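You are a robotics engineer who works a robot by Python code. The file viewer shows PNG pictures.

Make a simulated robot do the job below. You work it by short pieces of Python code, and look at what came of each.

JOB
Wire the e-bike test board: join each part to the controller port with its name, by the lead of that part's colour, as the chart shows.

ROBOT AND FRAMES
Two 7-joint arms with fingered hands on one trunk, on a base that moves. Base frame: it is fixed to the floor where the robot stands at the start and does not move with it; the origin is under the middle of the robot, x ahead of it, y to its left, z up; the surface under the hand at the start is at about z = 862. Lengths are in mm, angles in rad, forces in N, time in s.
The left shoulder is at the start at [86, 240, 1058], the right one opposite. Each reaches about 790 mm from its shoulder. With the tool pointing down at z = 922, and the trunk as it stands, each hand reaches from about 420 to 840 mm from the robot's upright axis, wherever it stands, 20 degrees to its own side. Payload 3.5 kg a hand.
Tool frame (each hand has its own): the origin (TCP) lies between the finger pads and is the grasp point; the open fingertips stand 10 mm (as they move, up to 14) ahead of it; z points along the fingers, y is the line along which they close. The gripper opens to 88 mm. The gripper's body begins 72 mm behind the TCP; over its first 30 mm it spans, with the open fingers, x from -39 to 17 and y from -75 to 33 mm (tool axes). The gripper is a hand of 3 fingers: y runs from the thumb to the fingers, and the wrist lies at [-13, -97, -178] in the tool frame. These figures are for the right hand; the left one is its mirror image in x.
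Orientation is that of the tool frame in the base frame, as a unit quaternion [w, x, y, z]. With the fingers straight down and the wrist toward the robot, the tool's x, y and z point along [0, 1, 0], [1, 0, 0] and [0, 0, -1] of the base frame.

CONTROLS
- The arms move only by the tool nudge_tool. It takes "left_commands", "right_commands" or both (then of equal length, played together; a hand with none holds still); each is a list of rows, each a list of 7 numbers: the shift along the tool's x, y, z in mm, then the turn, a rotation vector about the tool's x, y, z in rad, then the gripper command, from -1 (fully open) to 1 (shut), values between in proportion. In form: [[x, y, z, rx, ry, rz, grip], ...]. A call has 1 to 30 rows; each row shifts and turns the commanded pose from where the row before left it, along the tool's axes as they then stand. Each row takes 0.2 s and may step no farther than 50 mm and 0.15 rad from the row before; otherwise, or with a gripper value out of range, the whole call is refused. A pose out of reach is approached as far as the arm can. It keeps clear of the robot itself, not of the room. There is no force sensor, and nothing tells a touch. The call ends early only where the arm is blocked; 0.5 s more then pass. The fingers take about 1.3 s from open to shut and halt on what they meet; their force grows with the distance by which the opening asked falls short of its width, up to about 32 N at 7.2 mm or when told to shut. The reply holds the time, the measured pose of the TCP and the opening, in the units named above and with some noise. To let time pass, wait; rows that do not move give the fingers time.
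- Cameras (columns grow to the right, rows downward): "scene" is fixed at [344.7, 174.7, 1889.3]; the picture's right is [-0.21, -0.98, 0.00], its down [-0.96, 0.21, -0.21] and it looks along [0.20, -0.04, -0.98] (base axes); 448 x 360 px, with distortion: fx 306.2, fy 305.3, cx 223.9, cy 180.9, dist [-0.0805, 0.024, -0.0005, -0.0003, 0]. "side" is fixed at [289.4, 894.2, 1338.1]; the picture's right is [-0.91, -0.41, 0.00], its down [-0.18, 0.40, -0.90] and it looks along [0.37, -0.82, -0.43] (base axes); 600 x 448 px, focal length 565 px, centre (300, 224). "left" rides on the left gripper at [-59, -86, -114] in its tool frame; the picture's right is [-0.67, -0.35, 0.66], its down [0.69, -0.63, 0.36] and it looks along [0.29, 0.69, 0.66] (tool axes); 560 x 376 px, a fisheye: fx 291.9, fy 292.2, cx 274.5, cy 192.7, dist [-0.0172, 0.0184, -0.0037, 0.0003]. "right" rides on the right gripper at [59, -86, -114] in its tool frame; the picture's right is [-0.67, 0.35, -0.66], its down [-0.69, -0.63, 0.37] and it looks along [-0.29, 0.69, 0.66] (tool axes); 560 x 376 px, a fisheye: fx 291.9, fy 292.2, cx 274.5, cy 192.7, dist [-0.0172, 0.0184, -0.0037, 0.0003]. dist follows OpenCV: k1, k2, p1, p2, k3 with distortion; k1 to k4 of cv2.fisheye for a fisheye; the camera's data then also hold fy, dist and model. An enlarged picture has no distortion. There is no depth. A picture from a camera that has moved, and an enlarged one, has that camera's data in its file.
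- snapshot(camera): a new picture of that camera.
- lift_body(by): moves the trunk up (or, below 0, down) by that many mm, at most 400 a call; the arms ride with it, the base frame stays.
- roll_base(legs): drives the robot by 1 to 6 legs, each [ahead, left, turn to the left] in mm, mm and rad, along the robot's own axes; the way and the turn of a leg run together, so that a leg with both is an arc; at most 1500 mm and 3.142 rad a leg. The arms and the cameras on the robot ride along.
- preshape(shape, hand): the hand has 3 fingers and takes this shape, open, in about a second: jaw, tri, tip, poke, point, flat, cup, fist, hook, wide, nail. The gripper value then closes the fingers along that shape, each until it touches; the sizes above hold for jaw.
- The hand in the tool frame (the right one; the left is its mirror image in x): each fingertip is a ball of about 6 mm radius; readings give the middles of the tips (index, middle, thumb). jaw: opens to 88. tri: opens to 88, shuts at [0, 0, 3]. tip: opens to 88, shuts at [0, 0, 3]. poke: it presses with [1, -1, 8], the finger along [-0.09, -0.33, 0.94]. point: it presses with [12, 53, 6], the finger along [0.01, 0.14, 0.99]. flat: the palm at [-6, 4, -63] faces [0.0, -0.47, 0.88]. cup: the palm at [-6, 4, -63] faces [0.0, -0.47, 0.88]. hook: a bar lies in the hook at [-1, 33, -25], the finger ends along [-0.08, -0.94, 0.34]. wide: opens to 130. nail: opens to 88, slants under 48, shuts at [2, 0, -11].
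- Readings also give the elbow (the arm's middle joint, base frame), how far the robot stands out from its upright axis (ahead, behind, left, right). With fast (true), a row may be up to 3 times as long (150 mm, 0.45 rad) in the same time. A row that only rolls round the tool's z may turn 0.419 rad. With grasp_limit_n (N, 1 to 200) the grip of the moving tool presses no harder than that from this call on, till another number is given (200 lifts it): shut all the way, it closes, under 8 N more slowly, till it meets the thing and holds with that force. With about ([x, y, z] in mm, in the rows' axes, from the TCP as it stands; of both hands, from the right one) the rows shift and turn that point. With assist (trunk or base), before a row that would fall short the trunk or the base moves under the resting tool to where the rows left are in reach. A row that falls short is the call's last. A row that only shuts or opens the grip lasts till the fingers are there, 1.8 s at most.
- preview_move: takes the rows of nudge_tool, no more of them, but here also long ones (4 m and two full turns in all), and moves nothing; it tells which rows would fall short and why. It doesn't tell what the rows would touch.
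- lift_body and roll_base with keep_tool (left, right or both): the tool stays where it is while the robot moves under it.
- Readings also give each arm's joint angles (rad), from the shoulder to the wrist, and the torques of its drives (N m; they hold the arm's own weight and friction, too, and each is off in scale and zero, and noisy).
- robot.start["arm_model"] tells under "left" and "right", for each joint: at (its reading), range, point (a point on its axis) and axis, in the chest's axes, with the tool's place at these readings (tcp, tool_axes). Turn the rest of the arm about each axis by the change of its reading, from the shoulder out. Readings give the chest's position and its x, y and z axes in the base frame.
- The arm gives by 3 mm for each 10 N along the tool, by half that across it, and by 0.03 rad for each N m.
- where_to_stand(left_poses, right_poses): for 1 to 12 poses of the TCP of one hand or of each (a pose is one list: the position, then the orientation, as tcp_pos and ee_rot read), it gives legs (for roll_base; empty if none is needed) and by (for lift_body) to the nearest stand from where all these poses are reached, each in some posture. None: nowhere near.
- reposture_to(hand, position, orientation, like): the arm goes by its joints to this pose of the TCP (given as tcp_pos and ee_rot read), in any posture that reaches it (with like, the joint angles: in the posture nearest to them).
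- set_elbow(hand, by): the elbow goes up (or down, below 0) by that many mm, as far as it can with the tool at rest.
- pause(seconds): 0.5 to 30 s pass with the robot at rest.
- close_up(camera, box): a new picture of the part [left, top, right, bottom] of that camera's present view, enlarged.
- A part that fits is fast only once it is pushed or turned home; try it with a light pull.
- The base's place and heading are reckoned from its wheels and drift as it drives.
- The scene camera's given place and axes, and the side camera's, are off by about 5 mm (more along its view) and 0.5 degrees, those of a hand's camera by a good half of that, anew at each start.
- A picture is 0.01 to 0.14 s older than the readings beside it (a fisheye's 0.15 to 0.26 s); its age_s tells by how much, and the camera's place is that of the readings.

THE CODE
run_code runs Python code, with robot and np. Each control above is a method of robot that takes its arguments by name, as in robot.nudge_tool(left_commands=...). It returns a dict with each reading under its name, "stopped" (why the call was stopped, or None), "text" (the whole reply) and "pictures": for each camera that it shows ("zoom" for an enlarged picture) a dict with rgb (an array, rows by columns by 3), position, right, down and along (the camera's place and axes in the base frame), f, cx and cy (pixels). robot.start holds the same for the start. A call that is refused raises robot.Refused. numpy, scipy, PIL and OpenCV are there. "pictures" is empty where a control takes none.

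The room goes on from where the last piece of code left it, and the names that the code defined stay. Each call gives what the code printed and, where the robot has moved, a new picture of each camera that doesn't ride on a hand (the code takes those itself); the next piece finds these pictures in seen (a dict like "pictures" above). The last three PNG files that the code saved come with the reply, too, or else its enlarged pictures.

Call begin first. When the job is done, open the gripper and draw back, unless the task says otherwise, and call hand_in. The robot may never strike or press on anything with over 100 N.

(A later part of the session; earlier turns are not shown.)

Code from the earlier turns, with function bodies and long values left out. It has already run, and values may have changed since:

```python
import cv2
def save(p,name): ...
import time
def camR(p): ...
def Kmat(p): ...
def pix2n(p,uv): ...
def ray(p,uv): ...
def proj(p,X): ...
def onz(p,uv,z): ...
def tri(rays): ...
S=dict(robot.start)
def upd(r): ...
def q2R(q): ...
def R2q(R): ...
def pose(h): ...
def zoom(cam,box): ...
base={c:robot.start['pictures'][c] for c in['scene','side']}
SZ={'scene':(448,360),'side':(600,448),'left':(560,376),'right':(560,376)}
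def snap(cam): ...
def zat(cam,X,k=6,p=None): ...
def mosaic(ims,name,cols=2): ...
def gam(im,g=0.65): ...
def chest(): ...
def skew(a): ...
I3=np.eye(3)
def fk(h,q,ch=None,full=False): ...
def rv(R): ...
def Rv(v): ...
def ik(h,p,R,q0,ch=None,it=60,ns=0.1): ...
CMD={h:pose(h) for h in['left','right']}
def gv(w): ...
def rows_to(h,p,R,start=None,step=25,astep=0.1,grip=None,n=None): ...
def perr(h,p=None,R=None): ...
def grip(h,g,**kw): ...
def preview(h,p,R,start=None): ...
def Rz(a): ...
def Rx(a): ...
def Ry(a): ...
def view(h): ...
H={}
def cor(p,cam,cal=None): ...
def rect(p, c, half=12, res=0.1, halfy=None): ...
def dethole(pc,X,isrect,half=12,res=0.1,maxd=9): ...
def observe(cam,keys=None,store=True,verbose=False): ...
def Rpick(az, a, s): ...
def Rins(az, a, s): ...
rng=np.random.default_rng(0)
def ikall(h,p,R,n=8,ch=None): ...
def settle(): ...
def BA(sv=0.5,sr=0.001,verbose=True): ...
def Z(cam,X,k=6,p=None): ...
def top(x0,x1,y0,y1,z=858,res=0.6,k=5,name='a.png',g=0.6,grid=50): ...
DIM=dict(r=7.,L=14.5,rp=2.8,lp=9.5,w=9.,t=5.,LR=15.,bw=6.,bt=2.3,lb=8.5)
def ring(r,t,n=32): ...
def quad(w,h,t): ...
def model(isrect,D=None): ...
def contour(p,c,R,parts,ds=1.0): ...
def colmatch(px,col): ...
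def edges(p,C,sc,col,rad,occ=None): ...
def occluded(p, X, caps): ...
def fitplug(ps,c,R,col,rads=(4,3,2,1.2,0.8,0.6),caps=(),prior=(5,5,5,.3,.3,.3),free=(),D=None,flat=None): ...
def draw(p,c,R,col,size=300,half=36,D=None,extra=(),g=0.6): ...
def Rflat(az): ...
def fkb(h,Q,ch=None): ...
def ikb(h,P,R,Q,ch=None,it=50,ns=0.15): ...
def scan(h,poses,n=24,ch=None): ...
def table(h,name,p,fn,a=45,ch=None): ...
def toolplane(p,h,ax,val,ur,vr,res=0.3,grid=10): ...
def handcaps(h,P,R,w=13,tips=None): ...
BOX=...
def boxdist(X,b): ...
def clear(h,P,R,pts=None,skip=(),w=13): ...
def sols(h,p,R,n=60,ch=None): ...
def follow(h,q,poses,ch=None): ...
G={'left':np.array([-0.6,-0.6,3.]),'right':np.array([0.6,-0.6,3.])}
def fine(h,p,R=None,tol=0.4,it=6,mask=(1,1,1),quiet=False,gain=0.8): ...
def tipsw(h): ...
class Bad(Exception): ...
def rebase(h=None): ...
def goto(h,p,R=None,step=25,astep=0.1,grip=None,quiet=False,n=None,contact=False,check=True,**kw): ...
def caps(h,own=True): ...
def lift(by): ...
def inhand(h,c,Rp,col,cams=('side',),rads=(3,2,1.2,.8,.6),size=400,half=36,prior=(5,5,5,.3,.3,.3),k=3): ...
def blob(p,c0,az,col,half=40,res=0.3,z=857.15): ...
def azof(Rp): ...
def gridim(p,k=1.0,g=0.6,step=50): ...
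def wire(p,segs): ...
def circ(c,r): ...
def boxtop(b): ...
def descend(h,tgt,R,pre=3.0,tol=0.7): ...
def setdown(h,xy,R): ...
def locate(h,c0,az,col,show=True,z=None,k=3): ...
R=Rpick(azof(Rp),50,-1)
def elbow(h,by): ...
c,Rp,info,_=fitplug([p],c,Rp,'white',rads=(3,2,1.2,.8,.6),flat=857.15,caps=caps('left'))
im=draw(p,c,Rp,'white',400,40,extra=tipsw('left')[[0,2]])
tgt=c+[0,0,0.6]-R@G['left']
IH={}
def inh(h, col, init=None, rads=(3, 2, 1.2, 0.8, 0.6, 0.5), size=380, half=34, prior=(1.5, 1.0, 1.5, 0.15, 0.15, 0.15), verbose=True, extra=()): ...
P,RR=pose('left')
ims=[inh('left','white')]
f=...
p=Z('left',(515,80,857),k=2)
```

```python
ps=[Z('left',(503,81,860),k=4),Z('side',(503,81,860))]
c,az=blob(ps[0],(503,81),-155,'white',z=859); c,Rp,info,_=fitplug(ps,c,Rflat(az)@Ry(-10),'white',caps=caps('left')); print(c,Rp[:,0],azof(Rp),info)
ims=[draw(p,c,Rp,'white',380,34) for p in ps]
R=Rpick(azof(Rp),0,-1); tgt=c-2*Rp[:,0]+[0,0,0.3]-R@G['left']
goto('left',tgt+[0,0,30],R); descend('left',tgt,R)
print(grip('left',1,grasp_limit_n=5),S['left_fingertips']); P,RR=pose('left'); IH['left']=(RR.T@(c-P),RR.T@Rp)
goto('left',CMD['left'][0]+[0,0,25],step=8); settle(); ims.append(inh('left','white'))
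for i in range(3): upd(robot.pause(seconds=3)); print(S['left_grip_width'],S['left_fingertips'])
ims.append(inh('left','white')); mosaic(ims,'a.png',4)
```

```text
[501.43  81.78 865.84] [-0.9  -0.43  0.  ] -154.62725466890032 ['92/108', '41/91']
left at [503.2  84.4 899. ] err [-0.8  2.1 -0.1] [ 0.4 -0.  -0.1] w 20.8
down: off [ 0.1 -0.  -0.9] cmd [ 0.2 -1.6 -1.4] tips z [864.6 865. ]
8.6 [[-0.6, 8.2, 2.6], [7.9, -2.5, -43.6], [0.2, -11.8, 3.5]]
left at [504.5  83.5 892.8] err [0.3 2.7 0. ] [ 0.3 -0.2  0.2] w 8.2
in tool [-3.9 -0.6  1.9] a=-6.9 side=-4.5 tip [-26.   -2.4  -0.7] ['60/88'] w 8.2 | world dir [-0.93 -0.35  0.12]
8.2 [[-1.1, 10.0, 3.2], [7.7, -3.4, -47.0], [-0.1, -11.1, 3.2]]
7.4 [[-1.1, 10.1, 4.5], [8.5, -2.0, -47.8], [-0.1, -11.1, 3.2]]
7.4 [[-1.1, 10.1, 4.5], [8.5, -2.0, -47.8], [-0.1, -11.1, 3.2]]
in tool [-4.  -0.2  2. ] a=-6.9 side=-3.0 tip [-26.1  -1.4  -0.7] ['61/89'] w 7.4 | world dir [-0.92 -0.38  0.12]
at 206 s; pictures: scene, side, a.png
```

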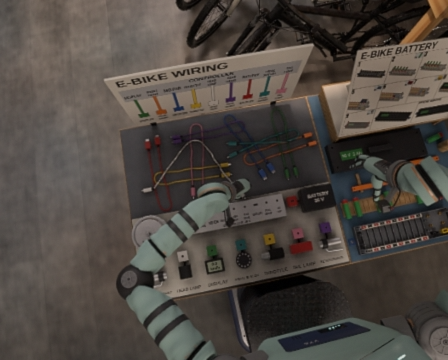

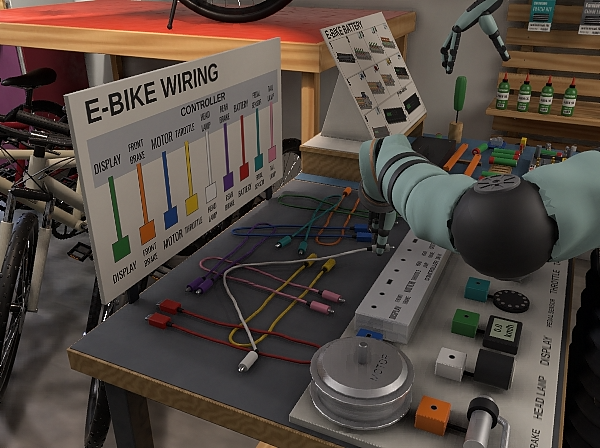

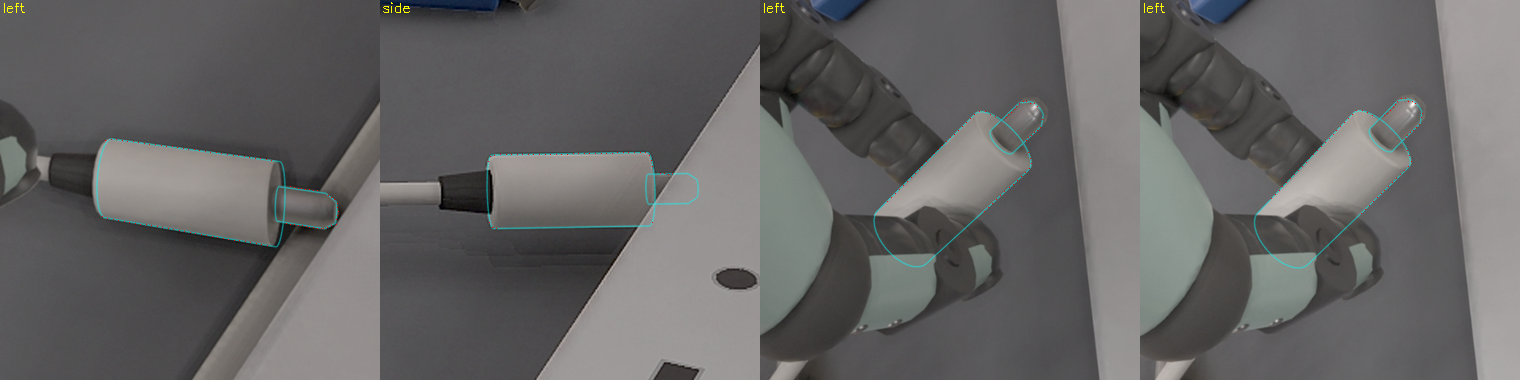

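```python
goto('left',(545,50,900),Rpick(-105,0,-1),step=12); setdown('left',(545,50),Rpick(-105,0,-1))
c,Rp,im=locate('left',(545,48),-105,'white')
CAMT={}
for h in('left','right'):
    p=snap(h); P,RR=pose(h); pc=cor(p,h); CAMT[h]=(RR.T@(pc['position']-P),RR.T@camR(pc),{k:v for k,v in p.items() if k!='rgb'}); print(CAMT[h][0])
def camat(h,P,R):
    t,Rc,p=CAMT[h]; q=dict(p); q['position']=P+R@t; q['right'],q['down'],q['along']=(R@Rc).T; return q
def cappts(cs,n=6):
    X=np.concatenate([a+np.linspace(0,1,n)[:,None]*(b-a) for a,b,r in cs]); r=np.repeat([r for a,b,r in cs],n); return X,r
def capdist(c1,c2):
    X,r=cappts(c1,8);Y,s=cappts(c2,8); return float((np.linalg.norm(X[:,None]-Y[None],axis=2)-r[:,None]-s[None]).min())
def armcaps(pts): return [(pts[3],pts[5],48),(pts[1],pts[3],55),(pts[5],pts[6],45)]
def envclear(cs):
    X,r=cappts(cs,8); return min(float((boxdist(X,b)-r).min()) for b in BOX.values())
def observer(h,X,dirn,dist=(150,240),other=(),n=3000,cone=20,zmin=None,minc=20,best=3):
    cand=[]; dirn=np.array(dirn,float)/np.linalg.norm(dirn); t,Rc,_=CAMT[h]; sg=1 if h=='left' else -1
    for i in range(n):
        d=Rv(rng.normal(size=3)*np.radians(cone)/2)@dirn; cp=X+d*rng.uniform(*dist)
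        u=np.array([274+sg*rng.uniform(40,220),rng.uniform(50,320)]); v=Rc@pix2n(CAMT[h][2],u)[0]; v/=np.linalg.norm(v)
        ax=np.cross(v,-d); R=Rv(-d*rng.uniform(0,2*np.pi))@Rv(ax/np.linalg.norm(ax)*np.arccos(np.clip(-v@d,-1,1))); P=cp-R@t
        if R[2,2]>0.1: continue
        hc=handcaps(h,P,R)
        if zmin and min(min(a[2],b[2])-r for a,b,r in hc)<zmin: continue
        if envclear(hc)<minc or (len(other) and capdist(hc,other)<30): continue
        if occluded({'position':cp},X[None],hc[:-2]+list(other)[2:3]+list(other)[5:])[0]: continue
        cand.append((P,R,np.degrees(np.arccos(d@dirn))))
        if len(cand)>=120: break
    if not cand: return []
    m,Q,pts=scan(h,[x[:2] for x in cand],10); out=[]
    for i,x in enumerate(cand):
        for j in range(10):
            if m[i,j]<0.2: continue
            ac=armcaps(pts[i,j])
            if envclear(ac)<minc+20 or (len(other) and capdist(ac,other)<30): continue
            out.append((min(m[i,j],0.7)-x[2]/60-0.03*np.abs(Q[i,j]-S[h+'_joint angles']).sum(),x[0],x[1],Q[i,j],pts[i,j],x[2],m[i,j]))
    return sorted(out,key=lambda o:-o[0])[:best]
R=Rpick(azof(Rp),50,-1); tgt=c+[0,0,0.3]-R@G['left']; f=follow('left',S['left_joint angles'],[(tgt,R)])[-1]
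oth=handcaps('left',tgt,R)+armcaps(f[3]); t=time.time()
ob=observer('right',c,Rp[:,0]+[0,0,0.45],other=oth,cone=15); print(time.time()-t)
for o in ob: print(o[0],o[1],R2q(o[2]),o[3],o[4][3],o[5:])
print(S['right_joint angles'],pose('right')[0])
```

```text
left at [545.1  51.  899.6] err [ 0.1  1.  -0.4] [ 0.2 -0.   0. ] w 7.4
set [544.   50.9 860.6]
located [543.6  49.8 857.2] -110.6 ['72/95']
[ -59.89  -88.58 -116.7 ]
[  59.99  -83.22 -115.78]
3.241589307785034
0.46116811434453214 [505.33  18.36 973.  ] [0.6406254991685993, -0.3445188012762776, 0.667341228098294, 0.15987948793513349] [ 0.8   0.71 -0.85  1.76 -1.46  0.59  0.44] [ 258.31 -388.88 1018.72] (np.float64(1.3231497936327778), np.float64(0.754198622719668))
0.4550598460446571 [468.76  23.9  942.42] [0.4815971482278802, -0.44071659338323677, 0.7284735408330066, 0.2077483367963985] [ 1.22  0.83 -1.34  1.68 -0.89  0.65  0.3 ] [ 313.57 -386.48 1119.72] (np.float64(2.2078411176881683), np.float64(0.8316510166703537))
0.44895219628884986 [451.52  -0.24 976.74] [0.6646607899747136, -0.47995002177371, 0.5283618317056814, 0.22069840431281415] [ 0.73  0.74 -0.75  1.77 -1.33  0.99 -0.18] [ 240.96 -404.13 1013.06] (np.float64(3.4616749502774673), np.float64(0.7387078052352256))
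[1.778, 1.407, -1.192, 2.1, -1.986, 1.756, -2.733] [ 419.5 -201.8 1151.2]
at 213 s; pictures: scene, side, 533_zoom.png
```

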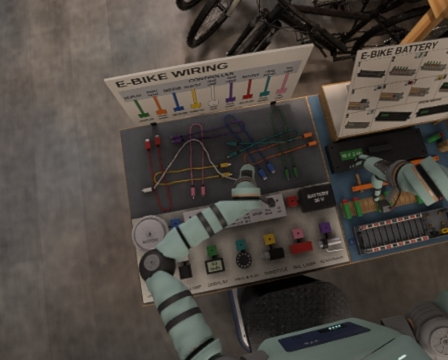

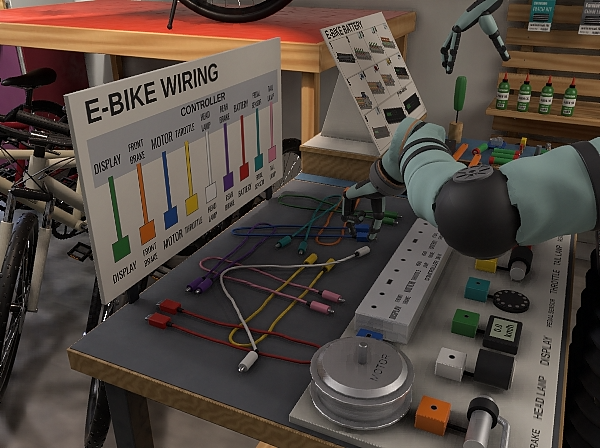

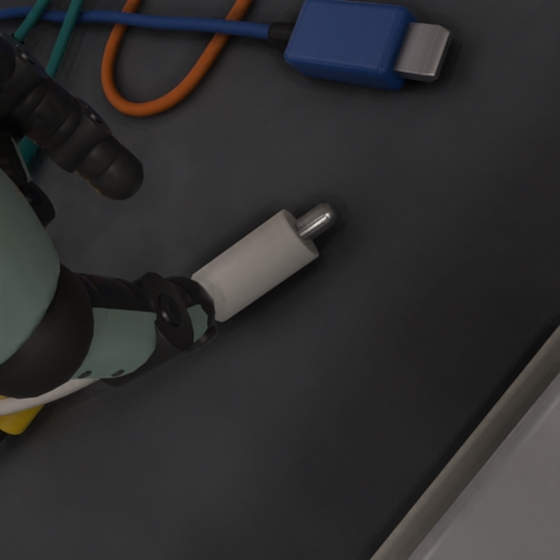

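```python
def repost(h,p,R,like=None):
    kw={} if like is None else dict(like=[float(x) for x in like])
    r=upd(robot.reposture_to(hand=h,position=[float(x) for x in p],orientation=R2q(R),**kw)); rebase(h)
    print(h,'repost',pose(h)[0],S[h+'_joint angles'],S[h+'_elbow'])
upd(robot.preshape(shape='tip',hand='right')); grip('right',gv(20))
o=ob[0]; pH=np.array([450,-130,1130.]); q,e,m,pts=ik('right',pH,o[2],o[3]); print(q,e,m,pts[3])
repost('right',pH,o[2],q)
goto('left',tgt+[0,0,35],R); goto('left',tgt+[0,0,8],R,step=10)
d=o[1]+np.array([-10,-35,15]); goto('right',d+[0,-40,60],o[2]); goto('right',d,o[2]); settle()
print(S['right_elbow'],S['left_elbow'])
p=Z('right',c,k=5); mosaic([gam(snap('right')),draw(p,c,Rp,'white',450,35,extra=tipsw('left')[[0,2]])],'a.png')
```

```text
[ 0.66  1.26 -0.4   2.13 -1.09  0.8   0.45] 3.6176342331926126e-05 0.38619533710390597 [ 180.68 -506.92 1120.7 ]
right repost [ 451.  -130.5 1130.7] [0.761, 1.384, -0.55, 2.145, -0.857, 0.688, 0.321] [174.3, -512.0, 1159.6]
left at [545.3  53.4 894. ] err [0.2 1.3 0.1] [ 0.3 -0.  -0. ] w 21.6
left at [544.3  53.3 866.3] err [-0.8  1.2 -0.6] [ 0.1 -0.3 -0. ] w 21.6
right at [ 493.4  -56.2 1047.9] err [-1.9  0.4 -0.1] [-0.1  0.1  0. ] w 19.4
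right at [491.9 -16.1 985.3] err [-3.4  0.5 -2.7] [-0.  -0.1  0.1] w 19.4
[255.1, -432.7, 1065.3] [265.7, 381.5, 1021.0]
at 227 s; pictures: scene, side, a.png
```

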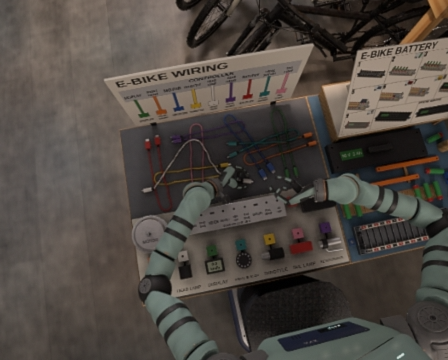

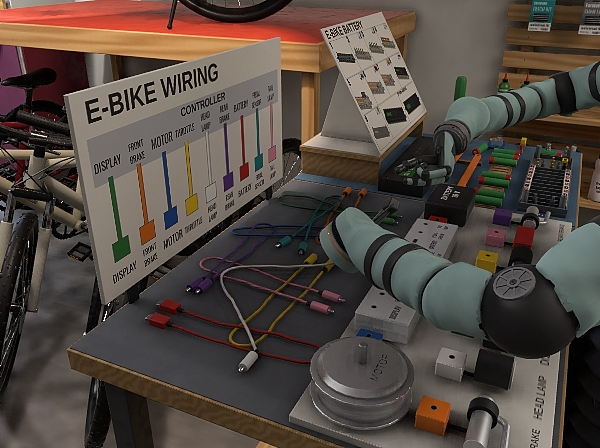

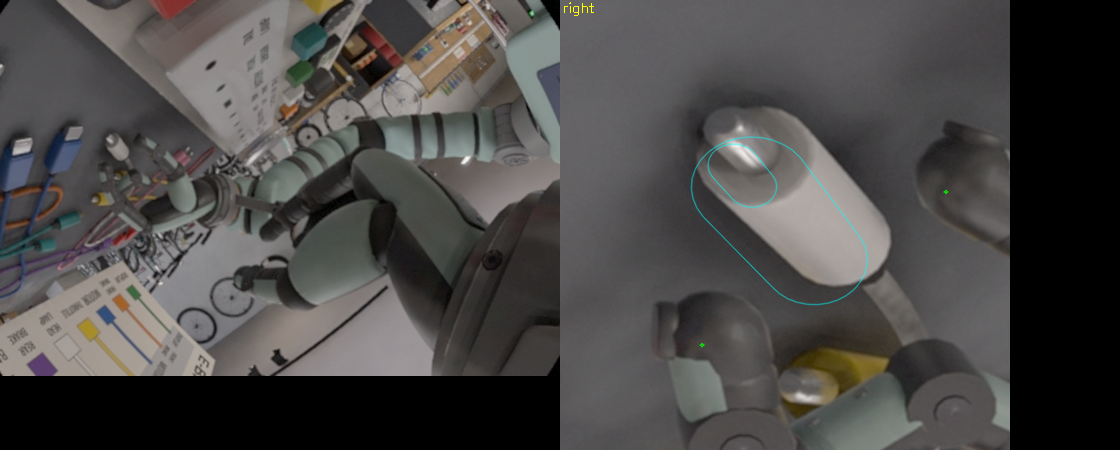

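```python
def upr(p,X,half=30,size=380):
    X=np.array(X,float); a=X-p['position']; D=np.linalg.norm(a); a/=D; r=np.cross(a,[0,0,1.]); r/=np.linalg.norm(r); d=np.cross(a,r)
    if p.get('cam')=='scene': r=np.array([0,-1.,0]); r-=a*(a@r); r/=np.linalg.norm(r); d=np.cross(a,r)
    q=dict(position=p['position'],right=r,down=d,along=a,f=size/2*D/half,cx=size/2,cy=size/2,cam=p.get('cam',''))
    V,U=np.mgrid[0:size,0:size]; Y=p['position']+D*(a+((U.ravel()-size/2)/q['f'])[:,None]*r+((V.ravel()-size/2)/q['f'])[:,None]*d)
    uv=proj(p,Y).astype(np.float32).reshape(size,size,2); src=p['rgb']; k=q['f']/p['f']
    if k<0.7: src=cv2.GaussianBlur(src,(0,0),0.4/k)
    q['rgb']=cv2.remap(src,uv[...,0],uv[...,1],cv2.INTER_LINEAR); return q
def look(cam,X,half=30,size=380,marks=(),g=0.6):
    p0=base[cam] if cam in base else snap(cam); D=np.linalg.norm(np.array(X)-p0['position'])
    k=min(6,SZ[cam][1]/(2.6*half*p0['f']/D)); q=upr(Z(cam,X,k=max(k,1.01),p=p0),X,half,size); im=gam(q,g).copy()
    for m in marks: cv2.circle(im,tuple(int(v) for v in proj(q,m)[0]),2,(0,255,0),1)
    cv2.putText(im,cam,(2,12),0,0.45,(255,255,0),1); return im
descend('left',tgt,R); settle(); ims=[look('right',c)]
print(grip('left',1,grasp_limit_n=5),S['left_fingertips']); ims.append(look('right',c))
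goto('left',CMD['left'][0]+[0,0,15],step=8); settle(); ims.append(look('right',c+[0,0,15]))
upd(robot.pause(seconds=5)); ims.append(look('right',c+[0,0,15])); print(S['left_grip_width'],S['left_fingertips'])
mosaic(ims,'a.png',4)
```

```text
down: off [ 0.3 -0.1  2.3] cmd [ 0.8 -1.2 -1. ] tips z [859.7 859.9]
10.1 [[0.0, 12.2, 3.9], [8.3, -3.6, -40.1], [-0.2, -12.0, 2.9]]
left at [544.1  52.1 871.6] err [-1.8  1.1 -1.3] [ 0.2 -0.2  0.1] w 7.2
8.5 [[-1.3, 10.9, 4.1], [6.6, -3.6, -44.8], [-2.4, -10.5, 3.2]]
at 238 s; pictures: scene, side, a.png
```

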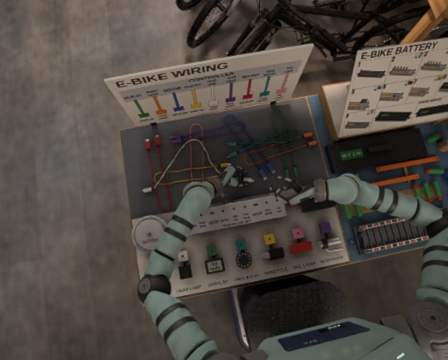

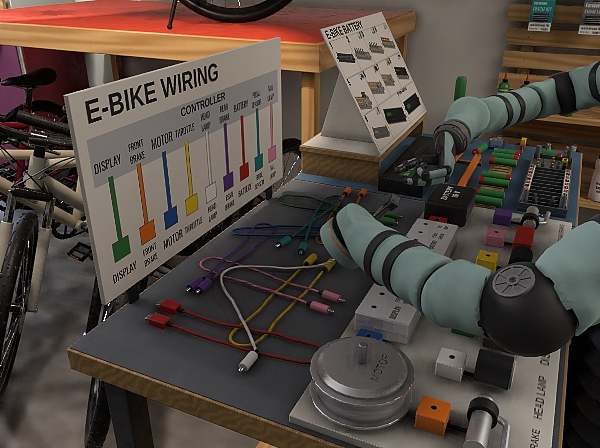

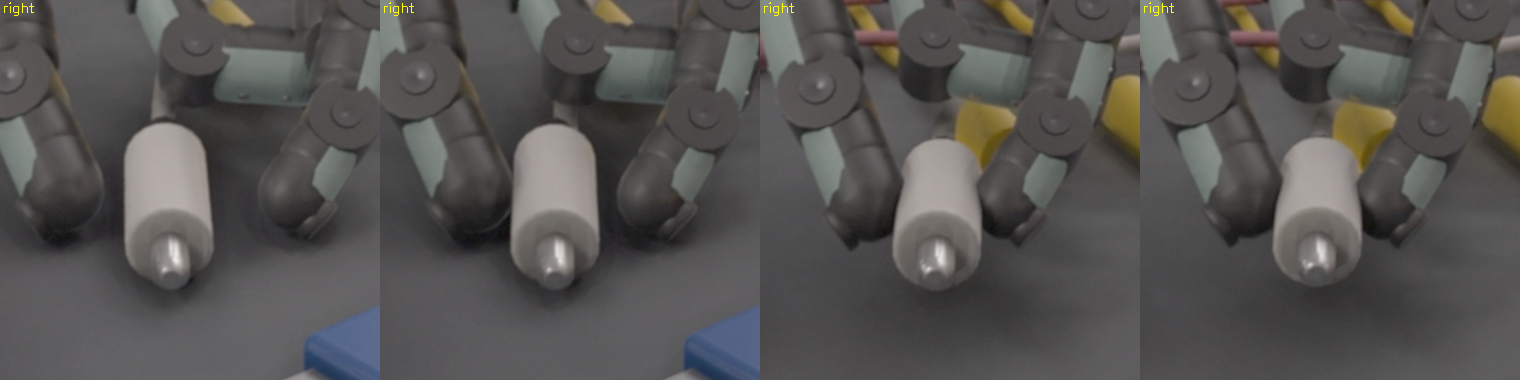

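```python
X=c+[0,0,15]; ims=[]
upd(robot.pause(seconds=20)); ims.append(look('right',X,20)); print(S['left_grip_width'],S['left_fingertips'])
grip('left',1,grasp_limit_n=9); upd(robot.pause(seconds=2)); ims.append(look('right',X,20)); print(S['left_grip_width'],S['left_fingertips'])
upd(robot.pause(seconds=10)); ims.append(look('right',X,20)); print(S['left_grip_width'],S['left_fingertips'])
P,RR=pose('left'); IH['left']=(G['left'].copy(),RR.T@Rp); ims.append(inh('left','white'))
mosaic(ims,'a.png',4)
```

```text
8.5 [[-1.3, 10.9, 4.1], [6.6, -3.6, -44.8], [-2.4, -10.5, 3.2]]
9.3 [[-0.2, 11.1, 3.4], [7.7, -3.4, -45.5], [-0.8, -10.6, 2.3]]
9.3 [[-0.2, 11.1, 3.4], [7.7, -3.4, -45.5], [-0.8, -10.6, 2.3]]
in tool [-3.2  1.1  3. ] a=53.0 side=1.3 tip [-16.6   1.6  20.9] ['56/84'] w 9.3 | world dir [-0.33 -0.94 -0.06]
at 271 s; pictures: scene, side, a.png
```

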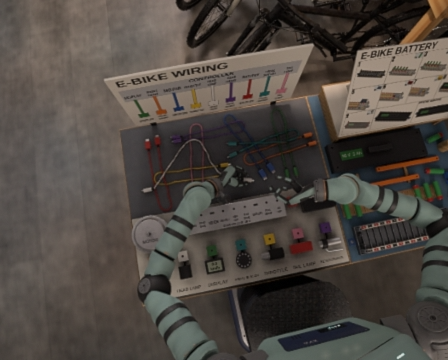

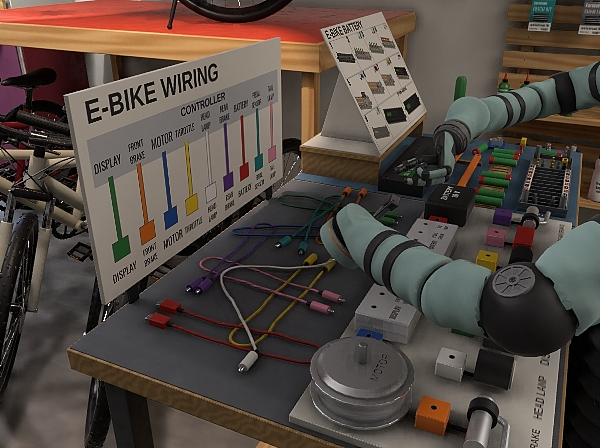

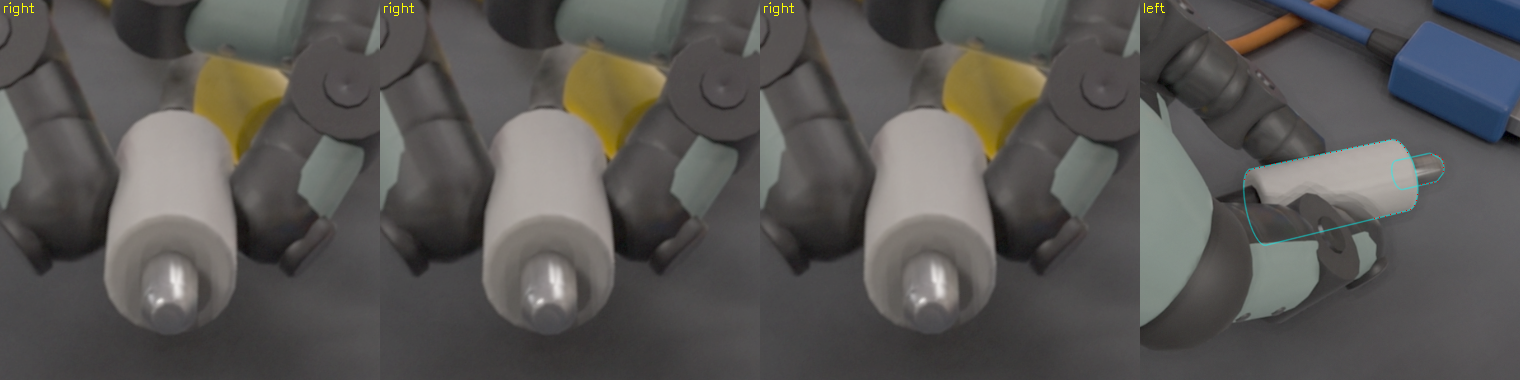

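```python
PARKR=(np.array([430,-260,1130.]),ob[0][2])
goto('right',CMD['right'][0]+[0,-40,80]); goto('right',*PARKR); settle()
goto('left',(520,70,950),R,step=15); print(S['left_grip_width'])
goto('left',(490,100,970),Rpick(-100,0,-1),step=15,astep=0.08); print(S['left_grip_width'])
RI=Rins(-90,53,-1)
goto('left',H['c_white']+[0,0,60],RI,step=15,astep=0.08); settle()
print(S['left_joint angles'],S['left_elbow'])
ims=[inh('left','white')]; P,RR=pose('left'); X=P+RR@IH['left'][0]
ims+=[look('side',X,45),look('scene',X,45)]; mosaic(ims,'a.png',3)
```

```text
right at [ 494.1  -55.5 1066.1] err [-1.2  1.1 -1.9] [-0.1  0.1  0. ] w 19.4
right at [ 428.9 -259.4 1128.9] err [-1.1  0.6 -1.1] [-0.  -0.1  0.1] w 19.4
left at [519.3  70.4 951.5] err [-0.7  0.4  1.5] [ 0.2 -0.3  0.1] w 9.3
9.3
left at [488.  101.2 969.5] err [-2.   1.2 -0.5] [ 0.3 -0.4 -0.3] w 9.4
9.4
left at [453.9 117.4 957.6] err [0.2 0.9 0.5] [ 0.3 -0.4 -0.5] w 10.0
[1.674, 0.614, -1.667, 1.979, 1.78, -2.354, 2.388] [356.5, 287.2, 1217.3]
in tool [-1.  -0.2  4.1] a=41.5 side=-3.9 tip [-17.7  -1.7  18.8] ['62/91'] w 10.0 | world dir [-0.07 -0.2  -0.98]
at 283 s; pictures: scene, side, a.png
```

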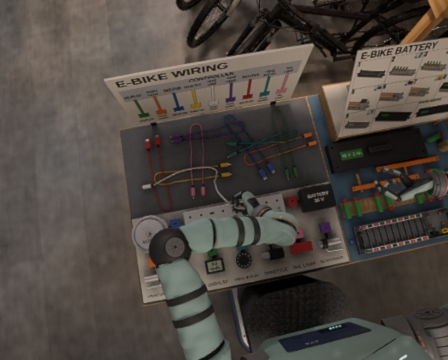

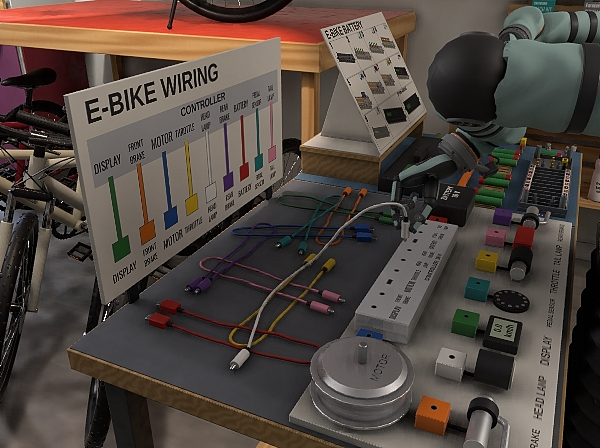

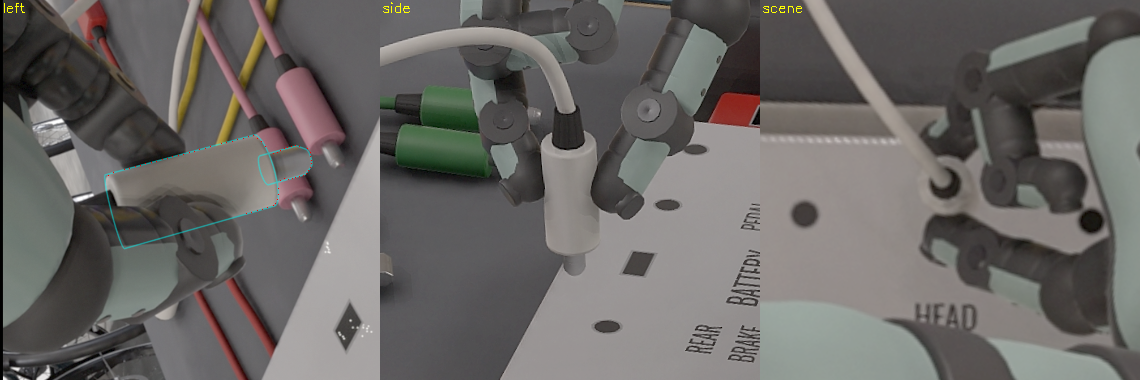

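```python
def tiplen(col): return DIM['LR']+DIM['lb'] if col in('blue','red') else DIM['L']+DIM['lp']
def camfix(cam,keys,p0):
    # shift that makes known holes agree in this hand camera
    rs=[]
    for k in keys:
        pc=cor(p0,cam); u,v=proj(pc,H[k])[0]; dv=H[k]-pc['position']
        if not(20<u<540 and 20<v<356) or dv@pc['along']<=0 or -dv[2]/np.linalg.norm(dv)<0.15: continue
        s=32; z=cor(zoom(cam,[max(0,u-s),max(0,v-s),min(560,u+s),min(376,v+s)]),cam)
        X,im,info=dethole(z,H[k],k[2:] in('blue','red'),half=18,maxd=15)
        if X is not None: d=X-z['position']; rs.append((k,d/np.linalg.norm(d),H[k]-X))
    if not rs: return None,[]
    Am=np.eye(3)*0.01;b=np.zeros(3)
    for k,d,e in rs: M=np.eye(3)-np.outer(d,d); Am+=M;b+=M@e
    return np.linalg.solve(Am,b),[r[0] for r in rs]
SH={'left':np.zeros(3),'right':np.zeros(3)}
def nearholes(key,n=3): return sorted(H,key=lambda k:np.linalg.norm(H[k]-H[key]))[:n]
def measure(h,col,key,cams=('side',),rads=(2.5,1.5,1,.7,.5),size=340,half=30,fix=True,keys=None):
    P,RR=pose(h); ct,Rt=IH[h]; ps=[]; used=[]
    for cam in (h,)+tuple(cams):
        p0=base[cam] if cam in base else snap(cam)
        if cam not in base and fix:
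            s,ks=camfix(cam,keys or nearholes(key),p0); used.append(ks)
            if s is not None: SH[cam]=s
        X=P+SH[h]+RR@(ct+7*Rt[:,0]); D=np.linalg.norm(X-p0['position']); p=Z(cam,X,k=min(6,SZ[cam][1]/(72*p0['f']/D)),p=p0)
        if cam not in base: p['position']=p['position']+SH[cam]
        ps.append(p)
    cs=[(a+SH[h],b+SH[h],r-1) for a,b,r in caps(h)]
    c,Rp,info,_=fitplug(ps,P+SH[h]+RR@ct,RR@Rt,col,caps=cs,rads=rads,prior=(2,2,2,.15,.15,.15))
    IH[h]=(RR.T@(c-P-SH[h]),RR.T@Rp); d=Rp[:,0]; T=c+tiplen(col)*d; dt=IH[h][1][:,0]
    s='tip-hole %s lean %s %s a=%.1f ct %s shift %s %s w %s'%((T-H[key]).round(2),np.degrees(d[:2]).round(1),info,np.degrees(np.arctan2(dt[2],abs(dt[0]))),IH[h][0].round(1),SH[h].round(1),[len(u) for u in used],S[h+'_grip_width'])
    if col in('blue','red'): s+=' yaw %.1f'%rectyaw(Rp)
    print(s); ims=[]
    for p in ps:
        q=upr(p,c+7*d,half,size); ims.append(draw(q,c,Rp,col,size,half*1.05,extra=[H[key]]))
    return T,Rp,ims
BYAW=np.degrees(np.arctan2(*(H['c_green']-H['c_pink'])[[1,0]]))
def rectyaw(Rp): return (np.degrees(np.arctan2(Rp[1,1],Rp[0,1]))-BYAW+90)%180-90
def align(h,col,key,T,Rp,hgt,rot=True,gain=1.0,tol=0.35,it=5):
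    P,RR=pose(h); d=Rp[:,0]; w=np.cross(d,[0,0,-1.]); w=w/np.linalg.norm(w)*np.arccos(-d[2])*gain; dR=Rv(w) if rot else I3
    if rot and col in('blue','red'): dR=Rz(-rectyaw(dR@Rp))@dR
    Pn=H[key]+[0,0,hgt]+dR@(P-T)
    goto(h,CMD[h][0]+Pn-P,dR@CMD[h][1],step=8,astep=0.06,quiet=True); fine(h,Pn,tol=tol,it=it,quiet=True); settle()
    return Pn
T,Rp,i1=measure('left','white','c_white')
align('left','white','c_white',T,Rp,15); T,Rp,i2=measure('left','white','c_white')
mosaic(i1+i2,'a.png',4)
```

```text
tip-hole [-0.25  0.06 33.51] lean [-0.9 -7. ] ['54/87', '62/82'] a=45.8 ct [-1.2  0.3  5. ] shift [-0.5 -0.5  0.1] [3] w 10.0
tip-hole [ 0.88  0.3  14.43] lean [ 0.1 -0. ] ['53/88', '64/86'] a=45.8 ct [-1.  -1.   5.1] shift [ 1.3 -0.8 -1.3] [3] w 10.0
at 287 s; pictures: scene, side, a.png
```

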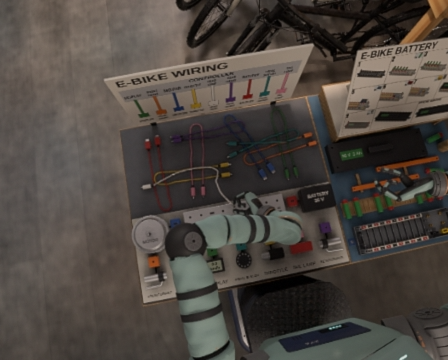

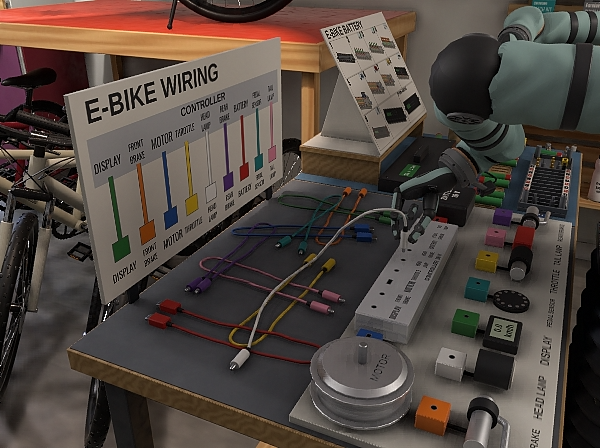

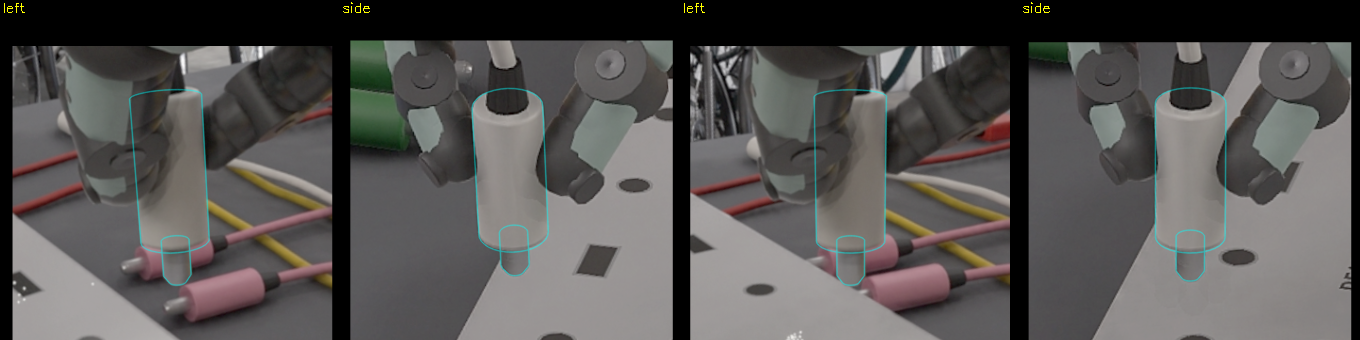

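```python
align('left','white','c_white',T,Rp,3,rot=False); T,Rp,i1=measure('left','white','c_white')
align('left','white','c_white',T,Rp,1.5,rot=False); T,Rp,i2=measure('left','white','c_white')
mosaic(i1+i2,'a.png',4); print(perr('left')[0])
```

```text
tip-hole [1.09 0.05 4.16] lean [ 0.1 -0.5] ['58/88', '55/85'] a=45.3 ct [-2.   1.   3.3] shift [ 0.3  0.4 -1.5] [3] w 10.0
tip-hole [-0.54  0.56  1.66] lean [ 0.1 -0.6] ['51/88', '59/85'] a=45.2 ct [-1.6  0.9  4.7] shift [-0.2 -0.5 -0.3] [2] w 10.0
[-1.18  1.83  0.24]
at 292 s; pictures: scene, side, a.png
```

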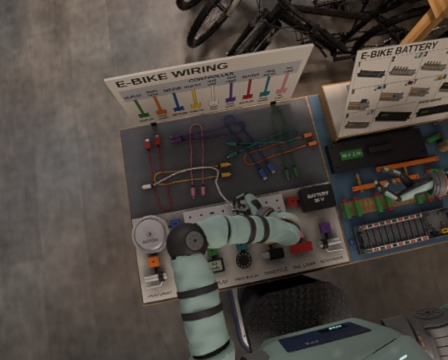

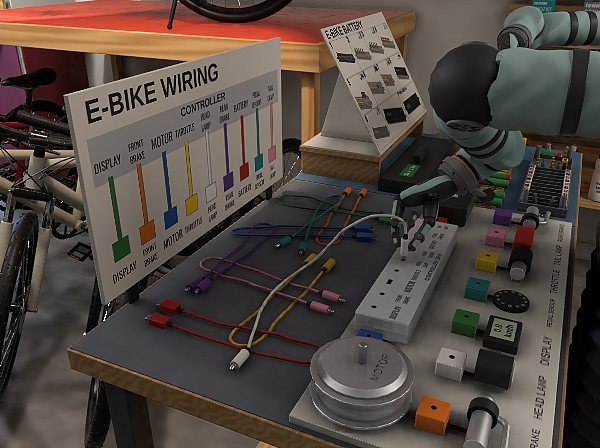

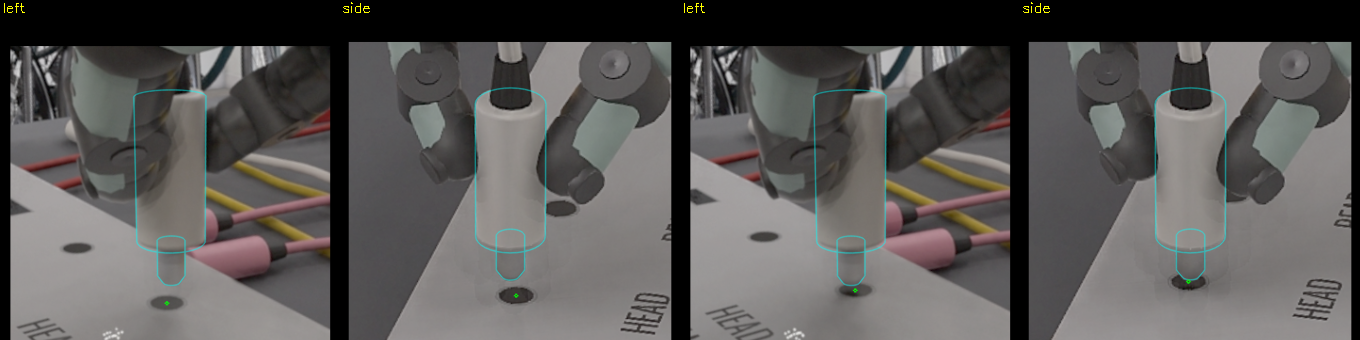

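```python
def nud(h,d,n=None): goto(h,CMD[h][0]+np.array(d,float),contact=True,quiet=True,step=2,n=n,check=False); settle()
nud('left',[0.4,-0.4,-4]); T,Rp,i1=measure('left','white','c_white'); print(perr('left')[0])
if T[2]-H['c_white'][2]<-1:
    nud('left',[0,0,-4]); T,Rp,i2=measure('left','white','c_white'); print(perr('left')[0]); i1+=i2
mosaic(i1,'a.png',4)
```

```text
tip-hole [-0.   -0.17 -1.28] lean [-0.1 -2. ] ['50/89', '57/83'] a=43.7 ct [0.  0.8 4.3] shift [ 0.4 -1.  -0.3] [2] w 7.2
[-1.48  1.73 -0.16]
tip-hole [-0.03 -0.25 -2.49] lean [ 0.3 -1.3] ['26/89', '42/84'] a=44.5 ct [1.5 2.6 3.4] shift [-0.6 -1.3 -0.5] [2] w 6.9
[-2.48  1.23  1.14]
at 295 s; pictures: scene, side, a.png
```

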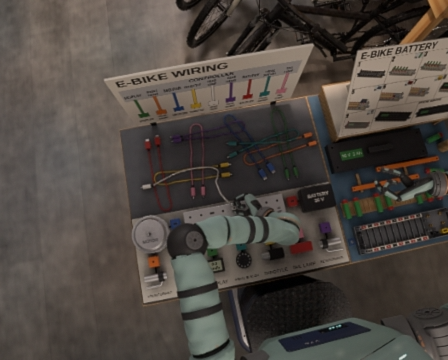

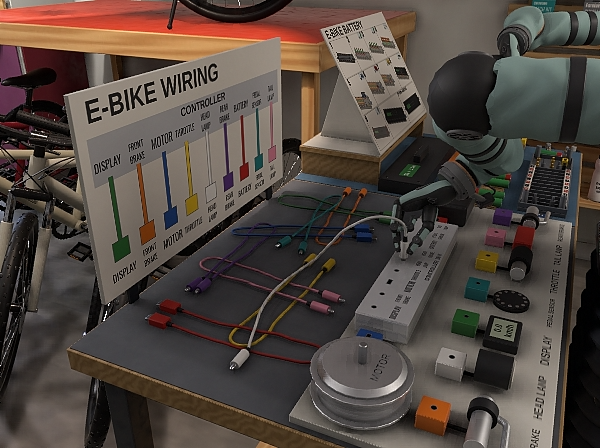

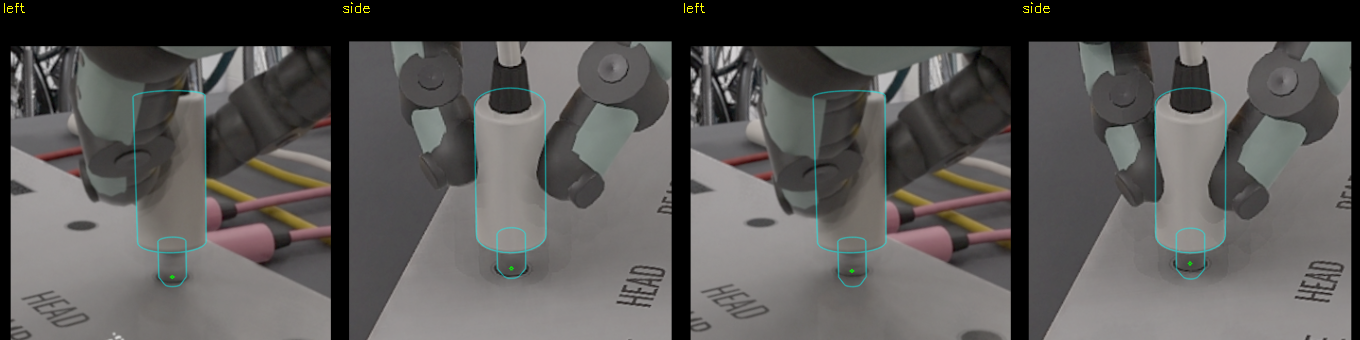

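```python
X=H['c_white']+[0,0,15]
mosaic([look('scene',X,28,460,marks=tipsw('left')[[0,2]]),look('side',X,28,460,marks=tipsw('left')[[0,2]]),look('left',X,28,460,marks=tipsw('left')[[0,2]])],'a.png',3); print(tipsw('left')-H['c_white'],S['left_fingertips'],S['left_joint torques'])
```

```text
[[  5.26  -0.48  18.21]
 [ -5.28 -28.47  60.38]
 [ -9.66  -1.43  19.05]] [[-1.5, 7.4, 3.6], [7.9, -2.3, -46.3], [-1.5, -7.5, 2.1]] [16.77, 2.93, 4.87, 0.21, -0.15, -0.17, 0.09]
at 295 s; pictures: a.png
```

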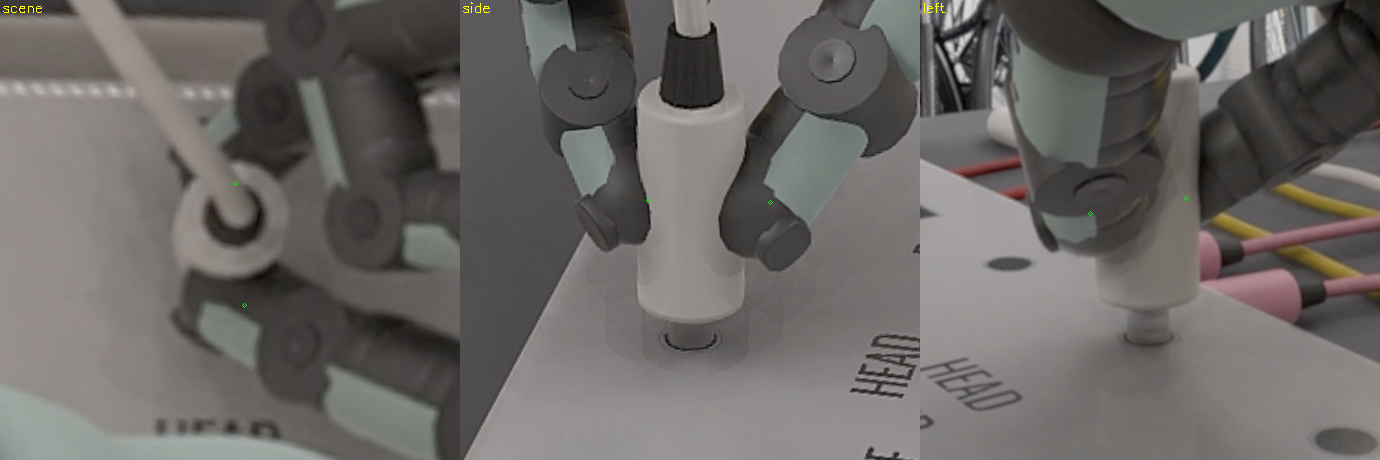

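```python
def depth(key,col,cam='side',c=None,Rp=None,h=None,size=300,half=26):
    c=H[key]+[0,0,DIM['L']+3] if c is None else c
    p=Z(cam,c); cs=[(a,b,r-1) for a,b,r in caps(h)] if h else ()
    c,Rp,info,_=fitplug([p],c,Rp,col,caps=cs,rads=(3,2,1,.7,.5),prior=(.3,.3,5,.03,.03,.03))
    T=c+tiplen(col)*Rp[:,0]; q=upr(p,H[key]+[0,0,14],half,size); im=draw(q,c,Rp,col,size,half); return T-H[key],c,im
grip('left',1,grasp_limit_n=16); settle(); ims=[]; cc=T-tiplen('white')*Rp[:,0]
for i in range(4):
    dd,cc,im=depth('c_white','white',c=cc,Rp=Rp,h='left'); ims.append(im); print(dd,perr('left')[0],S['left_grip_width'],S['left_fingertips'][0],S['left_fingertips'][2],S['left_joint torques'][:4])
    if dd[2]<-7.8 or i==3: break
    nud('left',[0.3,-0.3,-2])
mosaic(ims,'a.png',4)
```

```text
[ 0.21 -1.36 -2.64] [-2.48  1.23  1.14] 6.3 [-1.6, 6.6, 3.1] [-1.5, -6.8, 1.9] [16.41, 2.98, 5.3, 0.23]
[ 0.14 -1.02 -2.51] [-1.48  1.23  1.54] 5.9 [-1.6, 7.0, 2.1] [-0.8, -6.3, 1.9] [14.58, 3.21, 4.76, 0.51]
[ 0.12 -0.93 -2.35] [-1.08  1.13  2.34] 5.7 [-1.6, 7.0, 2.1] [-0.8, -6.3, 1.9] [13.36, 3.11, 4.14, 0.1]
[ 0.09 -0.54 -2.28] [-1.58  0.43  4.74] 5.7 [-1.6, 7.0, 2.1] [-0.8, -6.3, 1.9] [12.64, 2.55, 3.74, 0.28]
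at 300 s; pictures: scene, side, a.png
```

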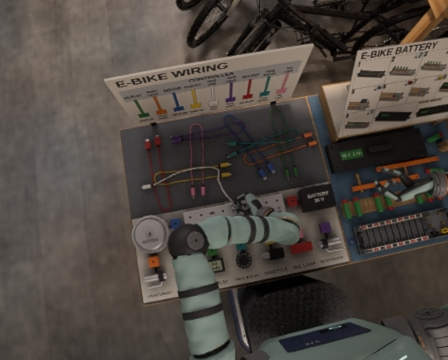

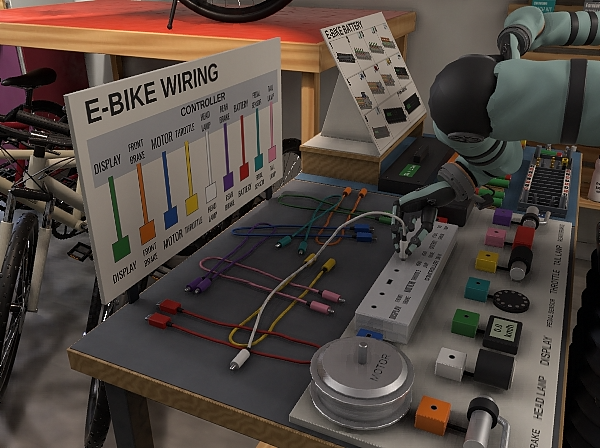

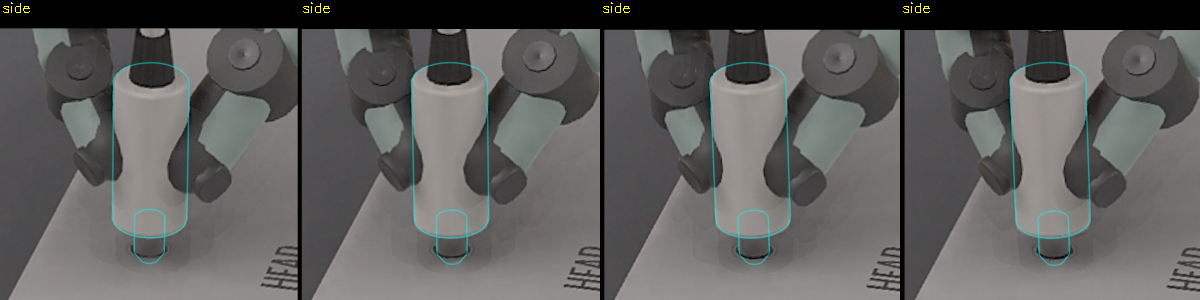

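```python
P,RR=pose('left'); IH['left']=(RR.T@(H['c_white']+[0,0,20]-P-SH['left']),RR.T@Rp)
T,Rp,i1=measure('left','white','c_white',size=460,half=24)
X=H['c_white']+[0,0,15]
mosaic(i1+[look('scene',X,24,460,marks=[H['c_white']+[0,0,z] for z in(0,34,42)])],'a.png',3)
```

```text
tip-hole [ 0.19 -0.79 -1.51] lean [-0.4 -6.9] ['13/92', '39/79'] a=38.9 ct [5.6 0.5 3.3] shift [ 0.2 -0.8 -0.3] [2] w 5.7
at 300 s; pictures: a.png
```

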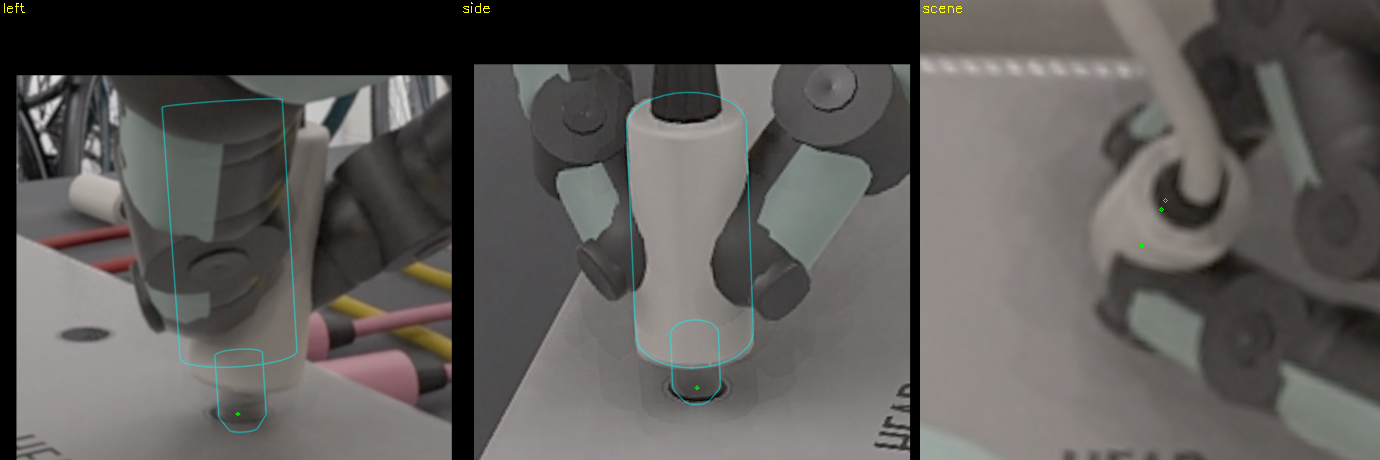

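```python
def tri3(key,h='left',size=300,half=24,cams=None):
    X=H[key]+[0,0,15]; return [look(cm,X,half,size,marks=[H[key]+[0,0,z]+(0 if cm in base else -SH[cm]) for z in(0,28,36)]) for cm in (cams or (h,'side','scene'))]
ims=[]
for i in range(2):
    nud('left',[-0.6,1.8,0]); ims+=tri3('c_white'); print(perr('left')[0],S['left_grip_width'],S['left_joint torques'][:4])
mosaic(ims,'a.png',3)
```

```text
[-1.48  0.23  3.94] 5.8 [12.92, 2.58, 3.75, 0.13]
[-0.48 -0.07  3.44] 5.8 [12.19, 2.84, 3.55, 0.13]
at 302 s; pictures: scene, side, a.png
```

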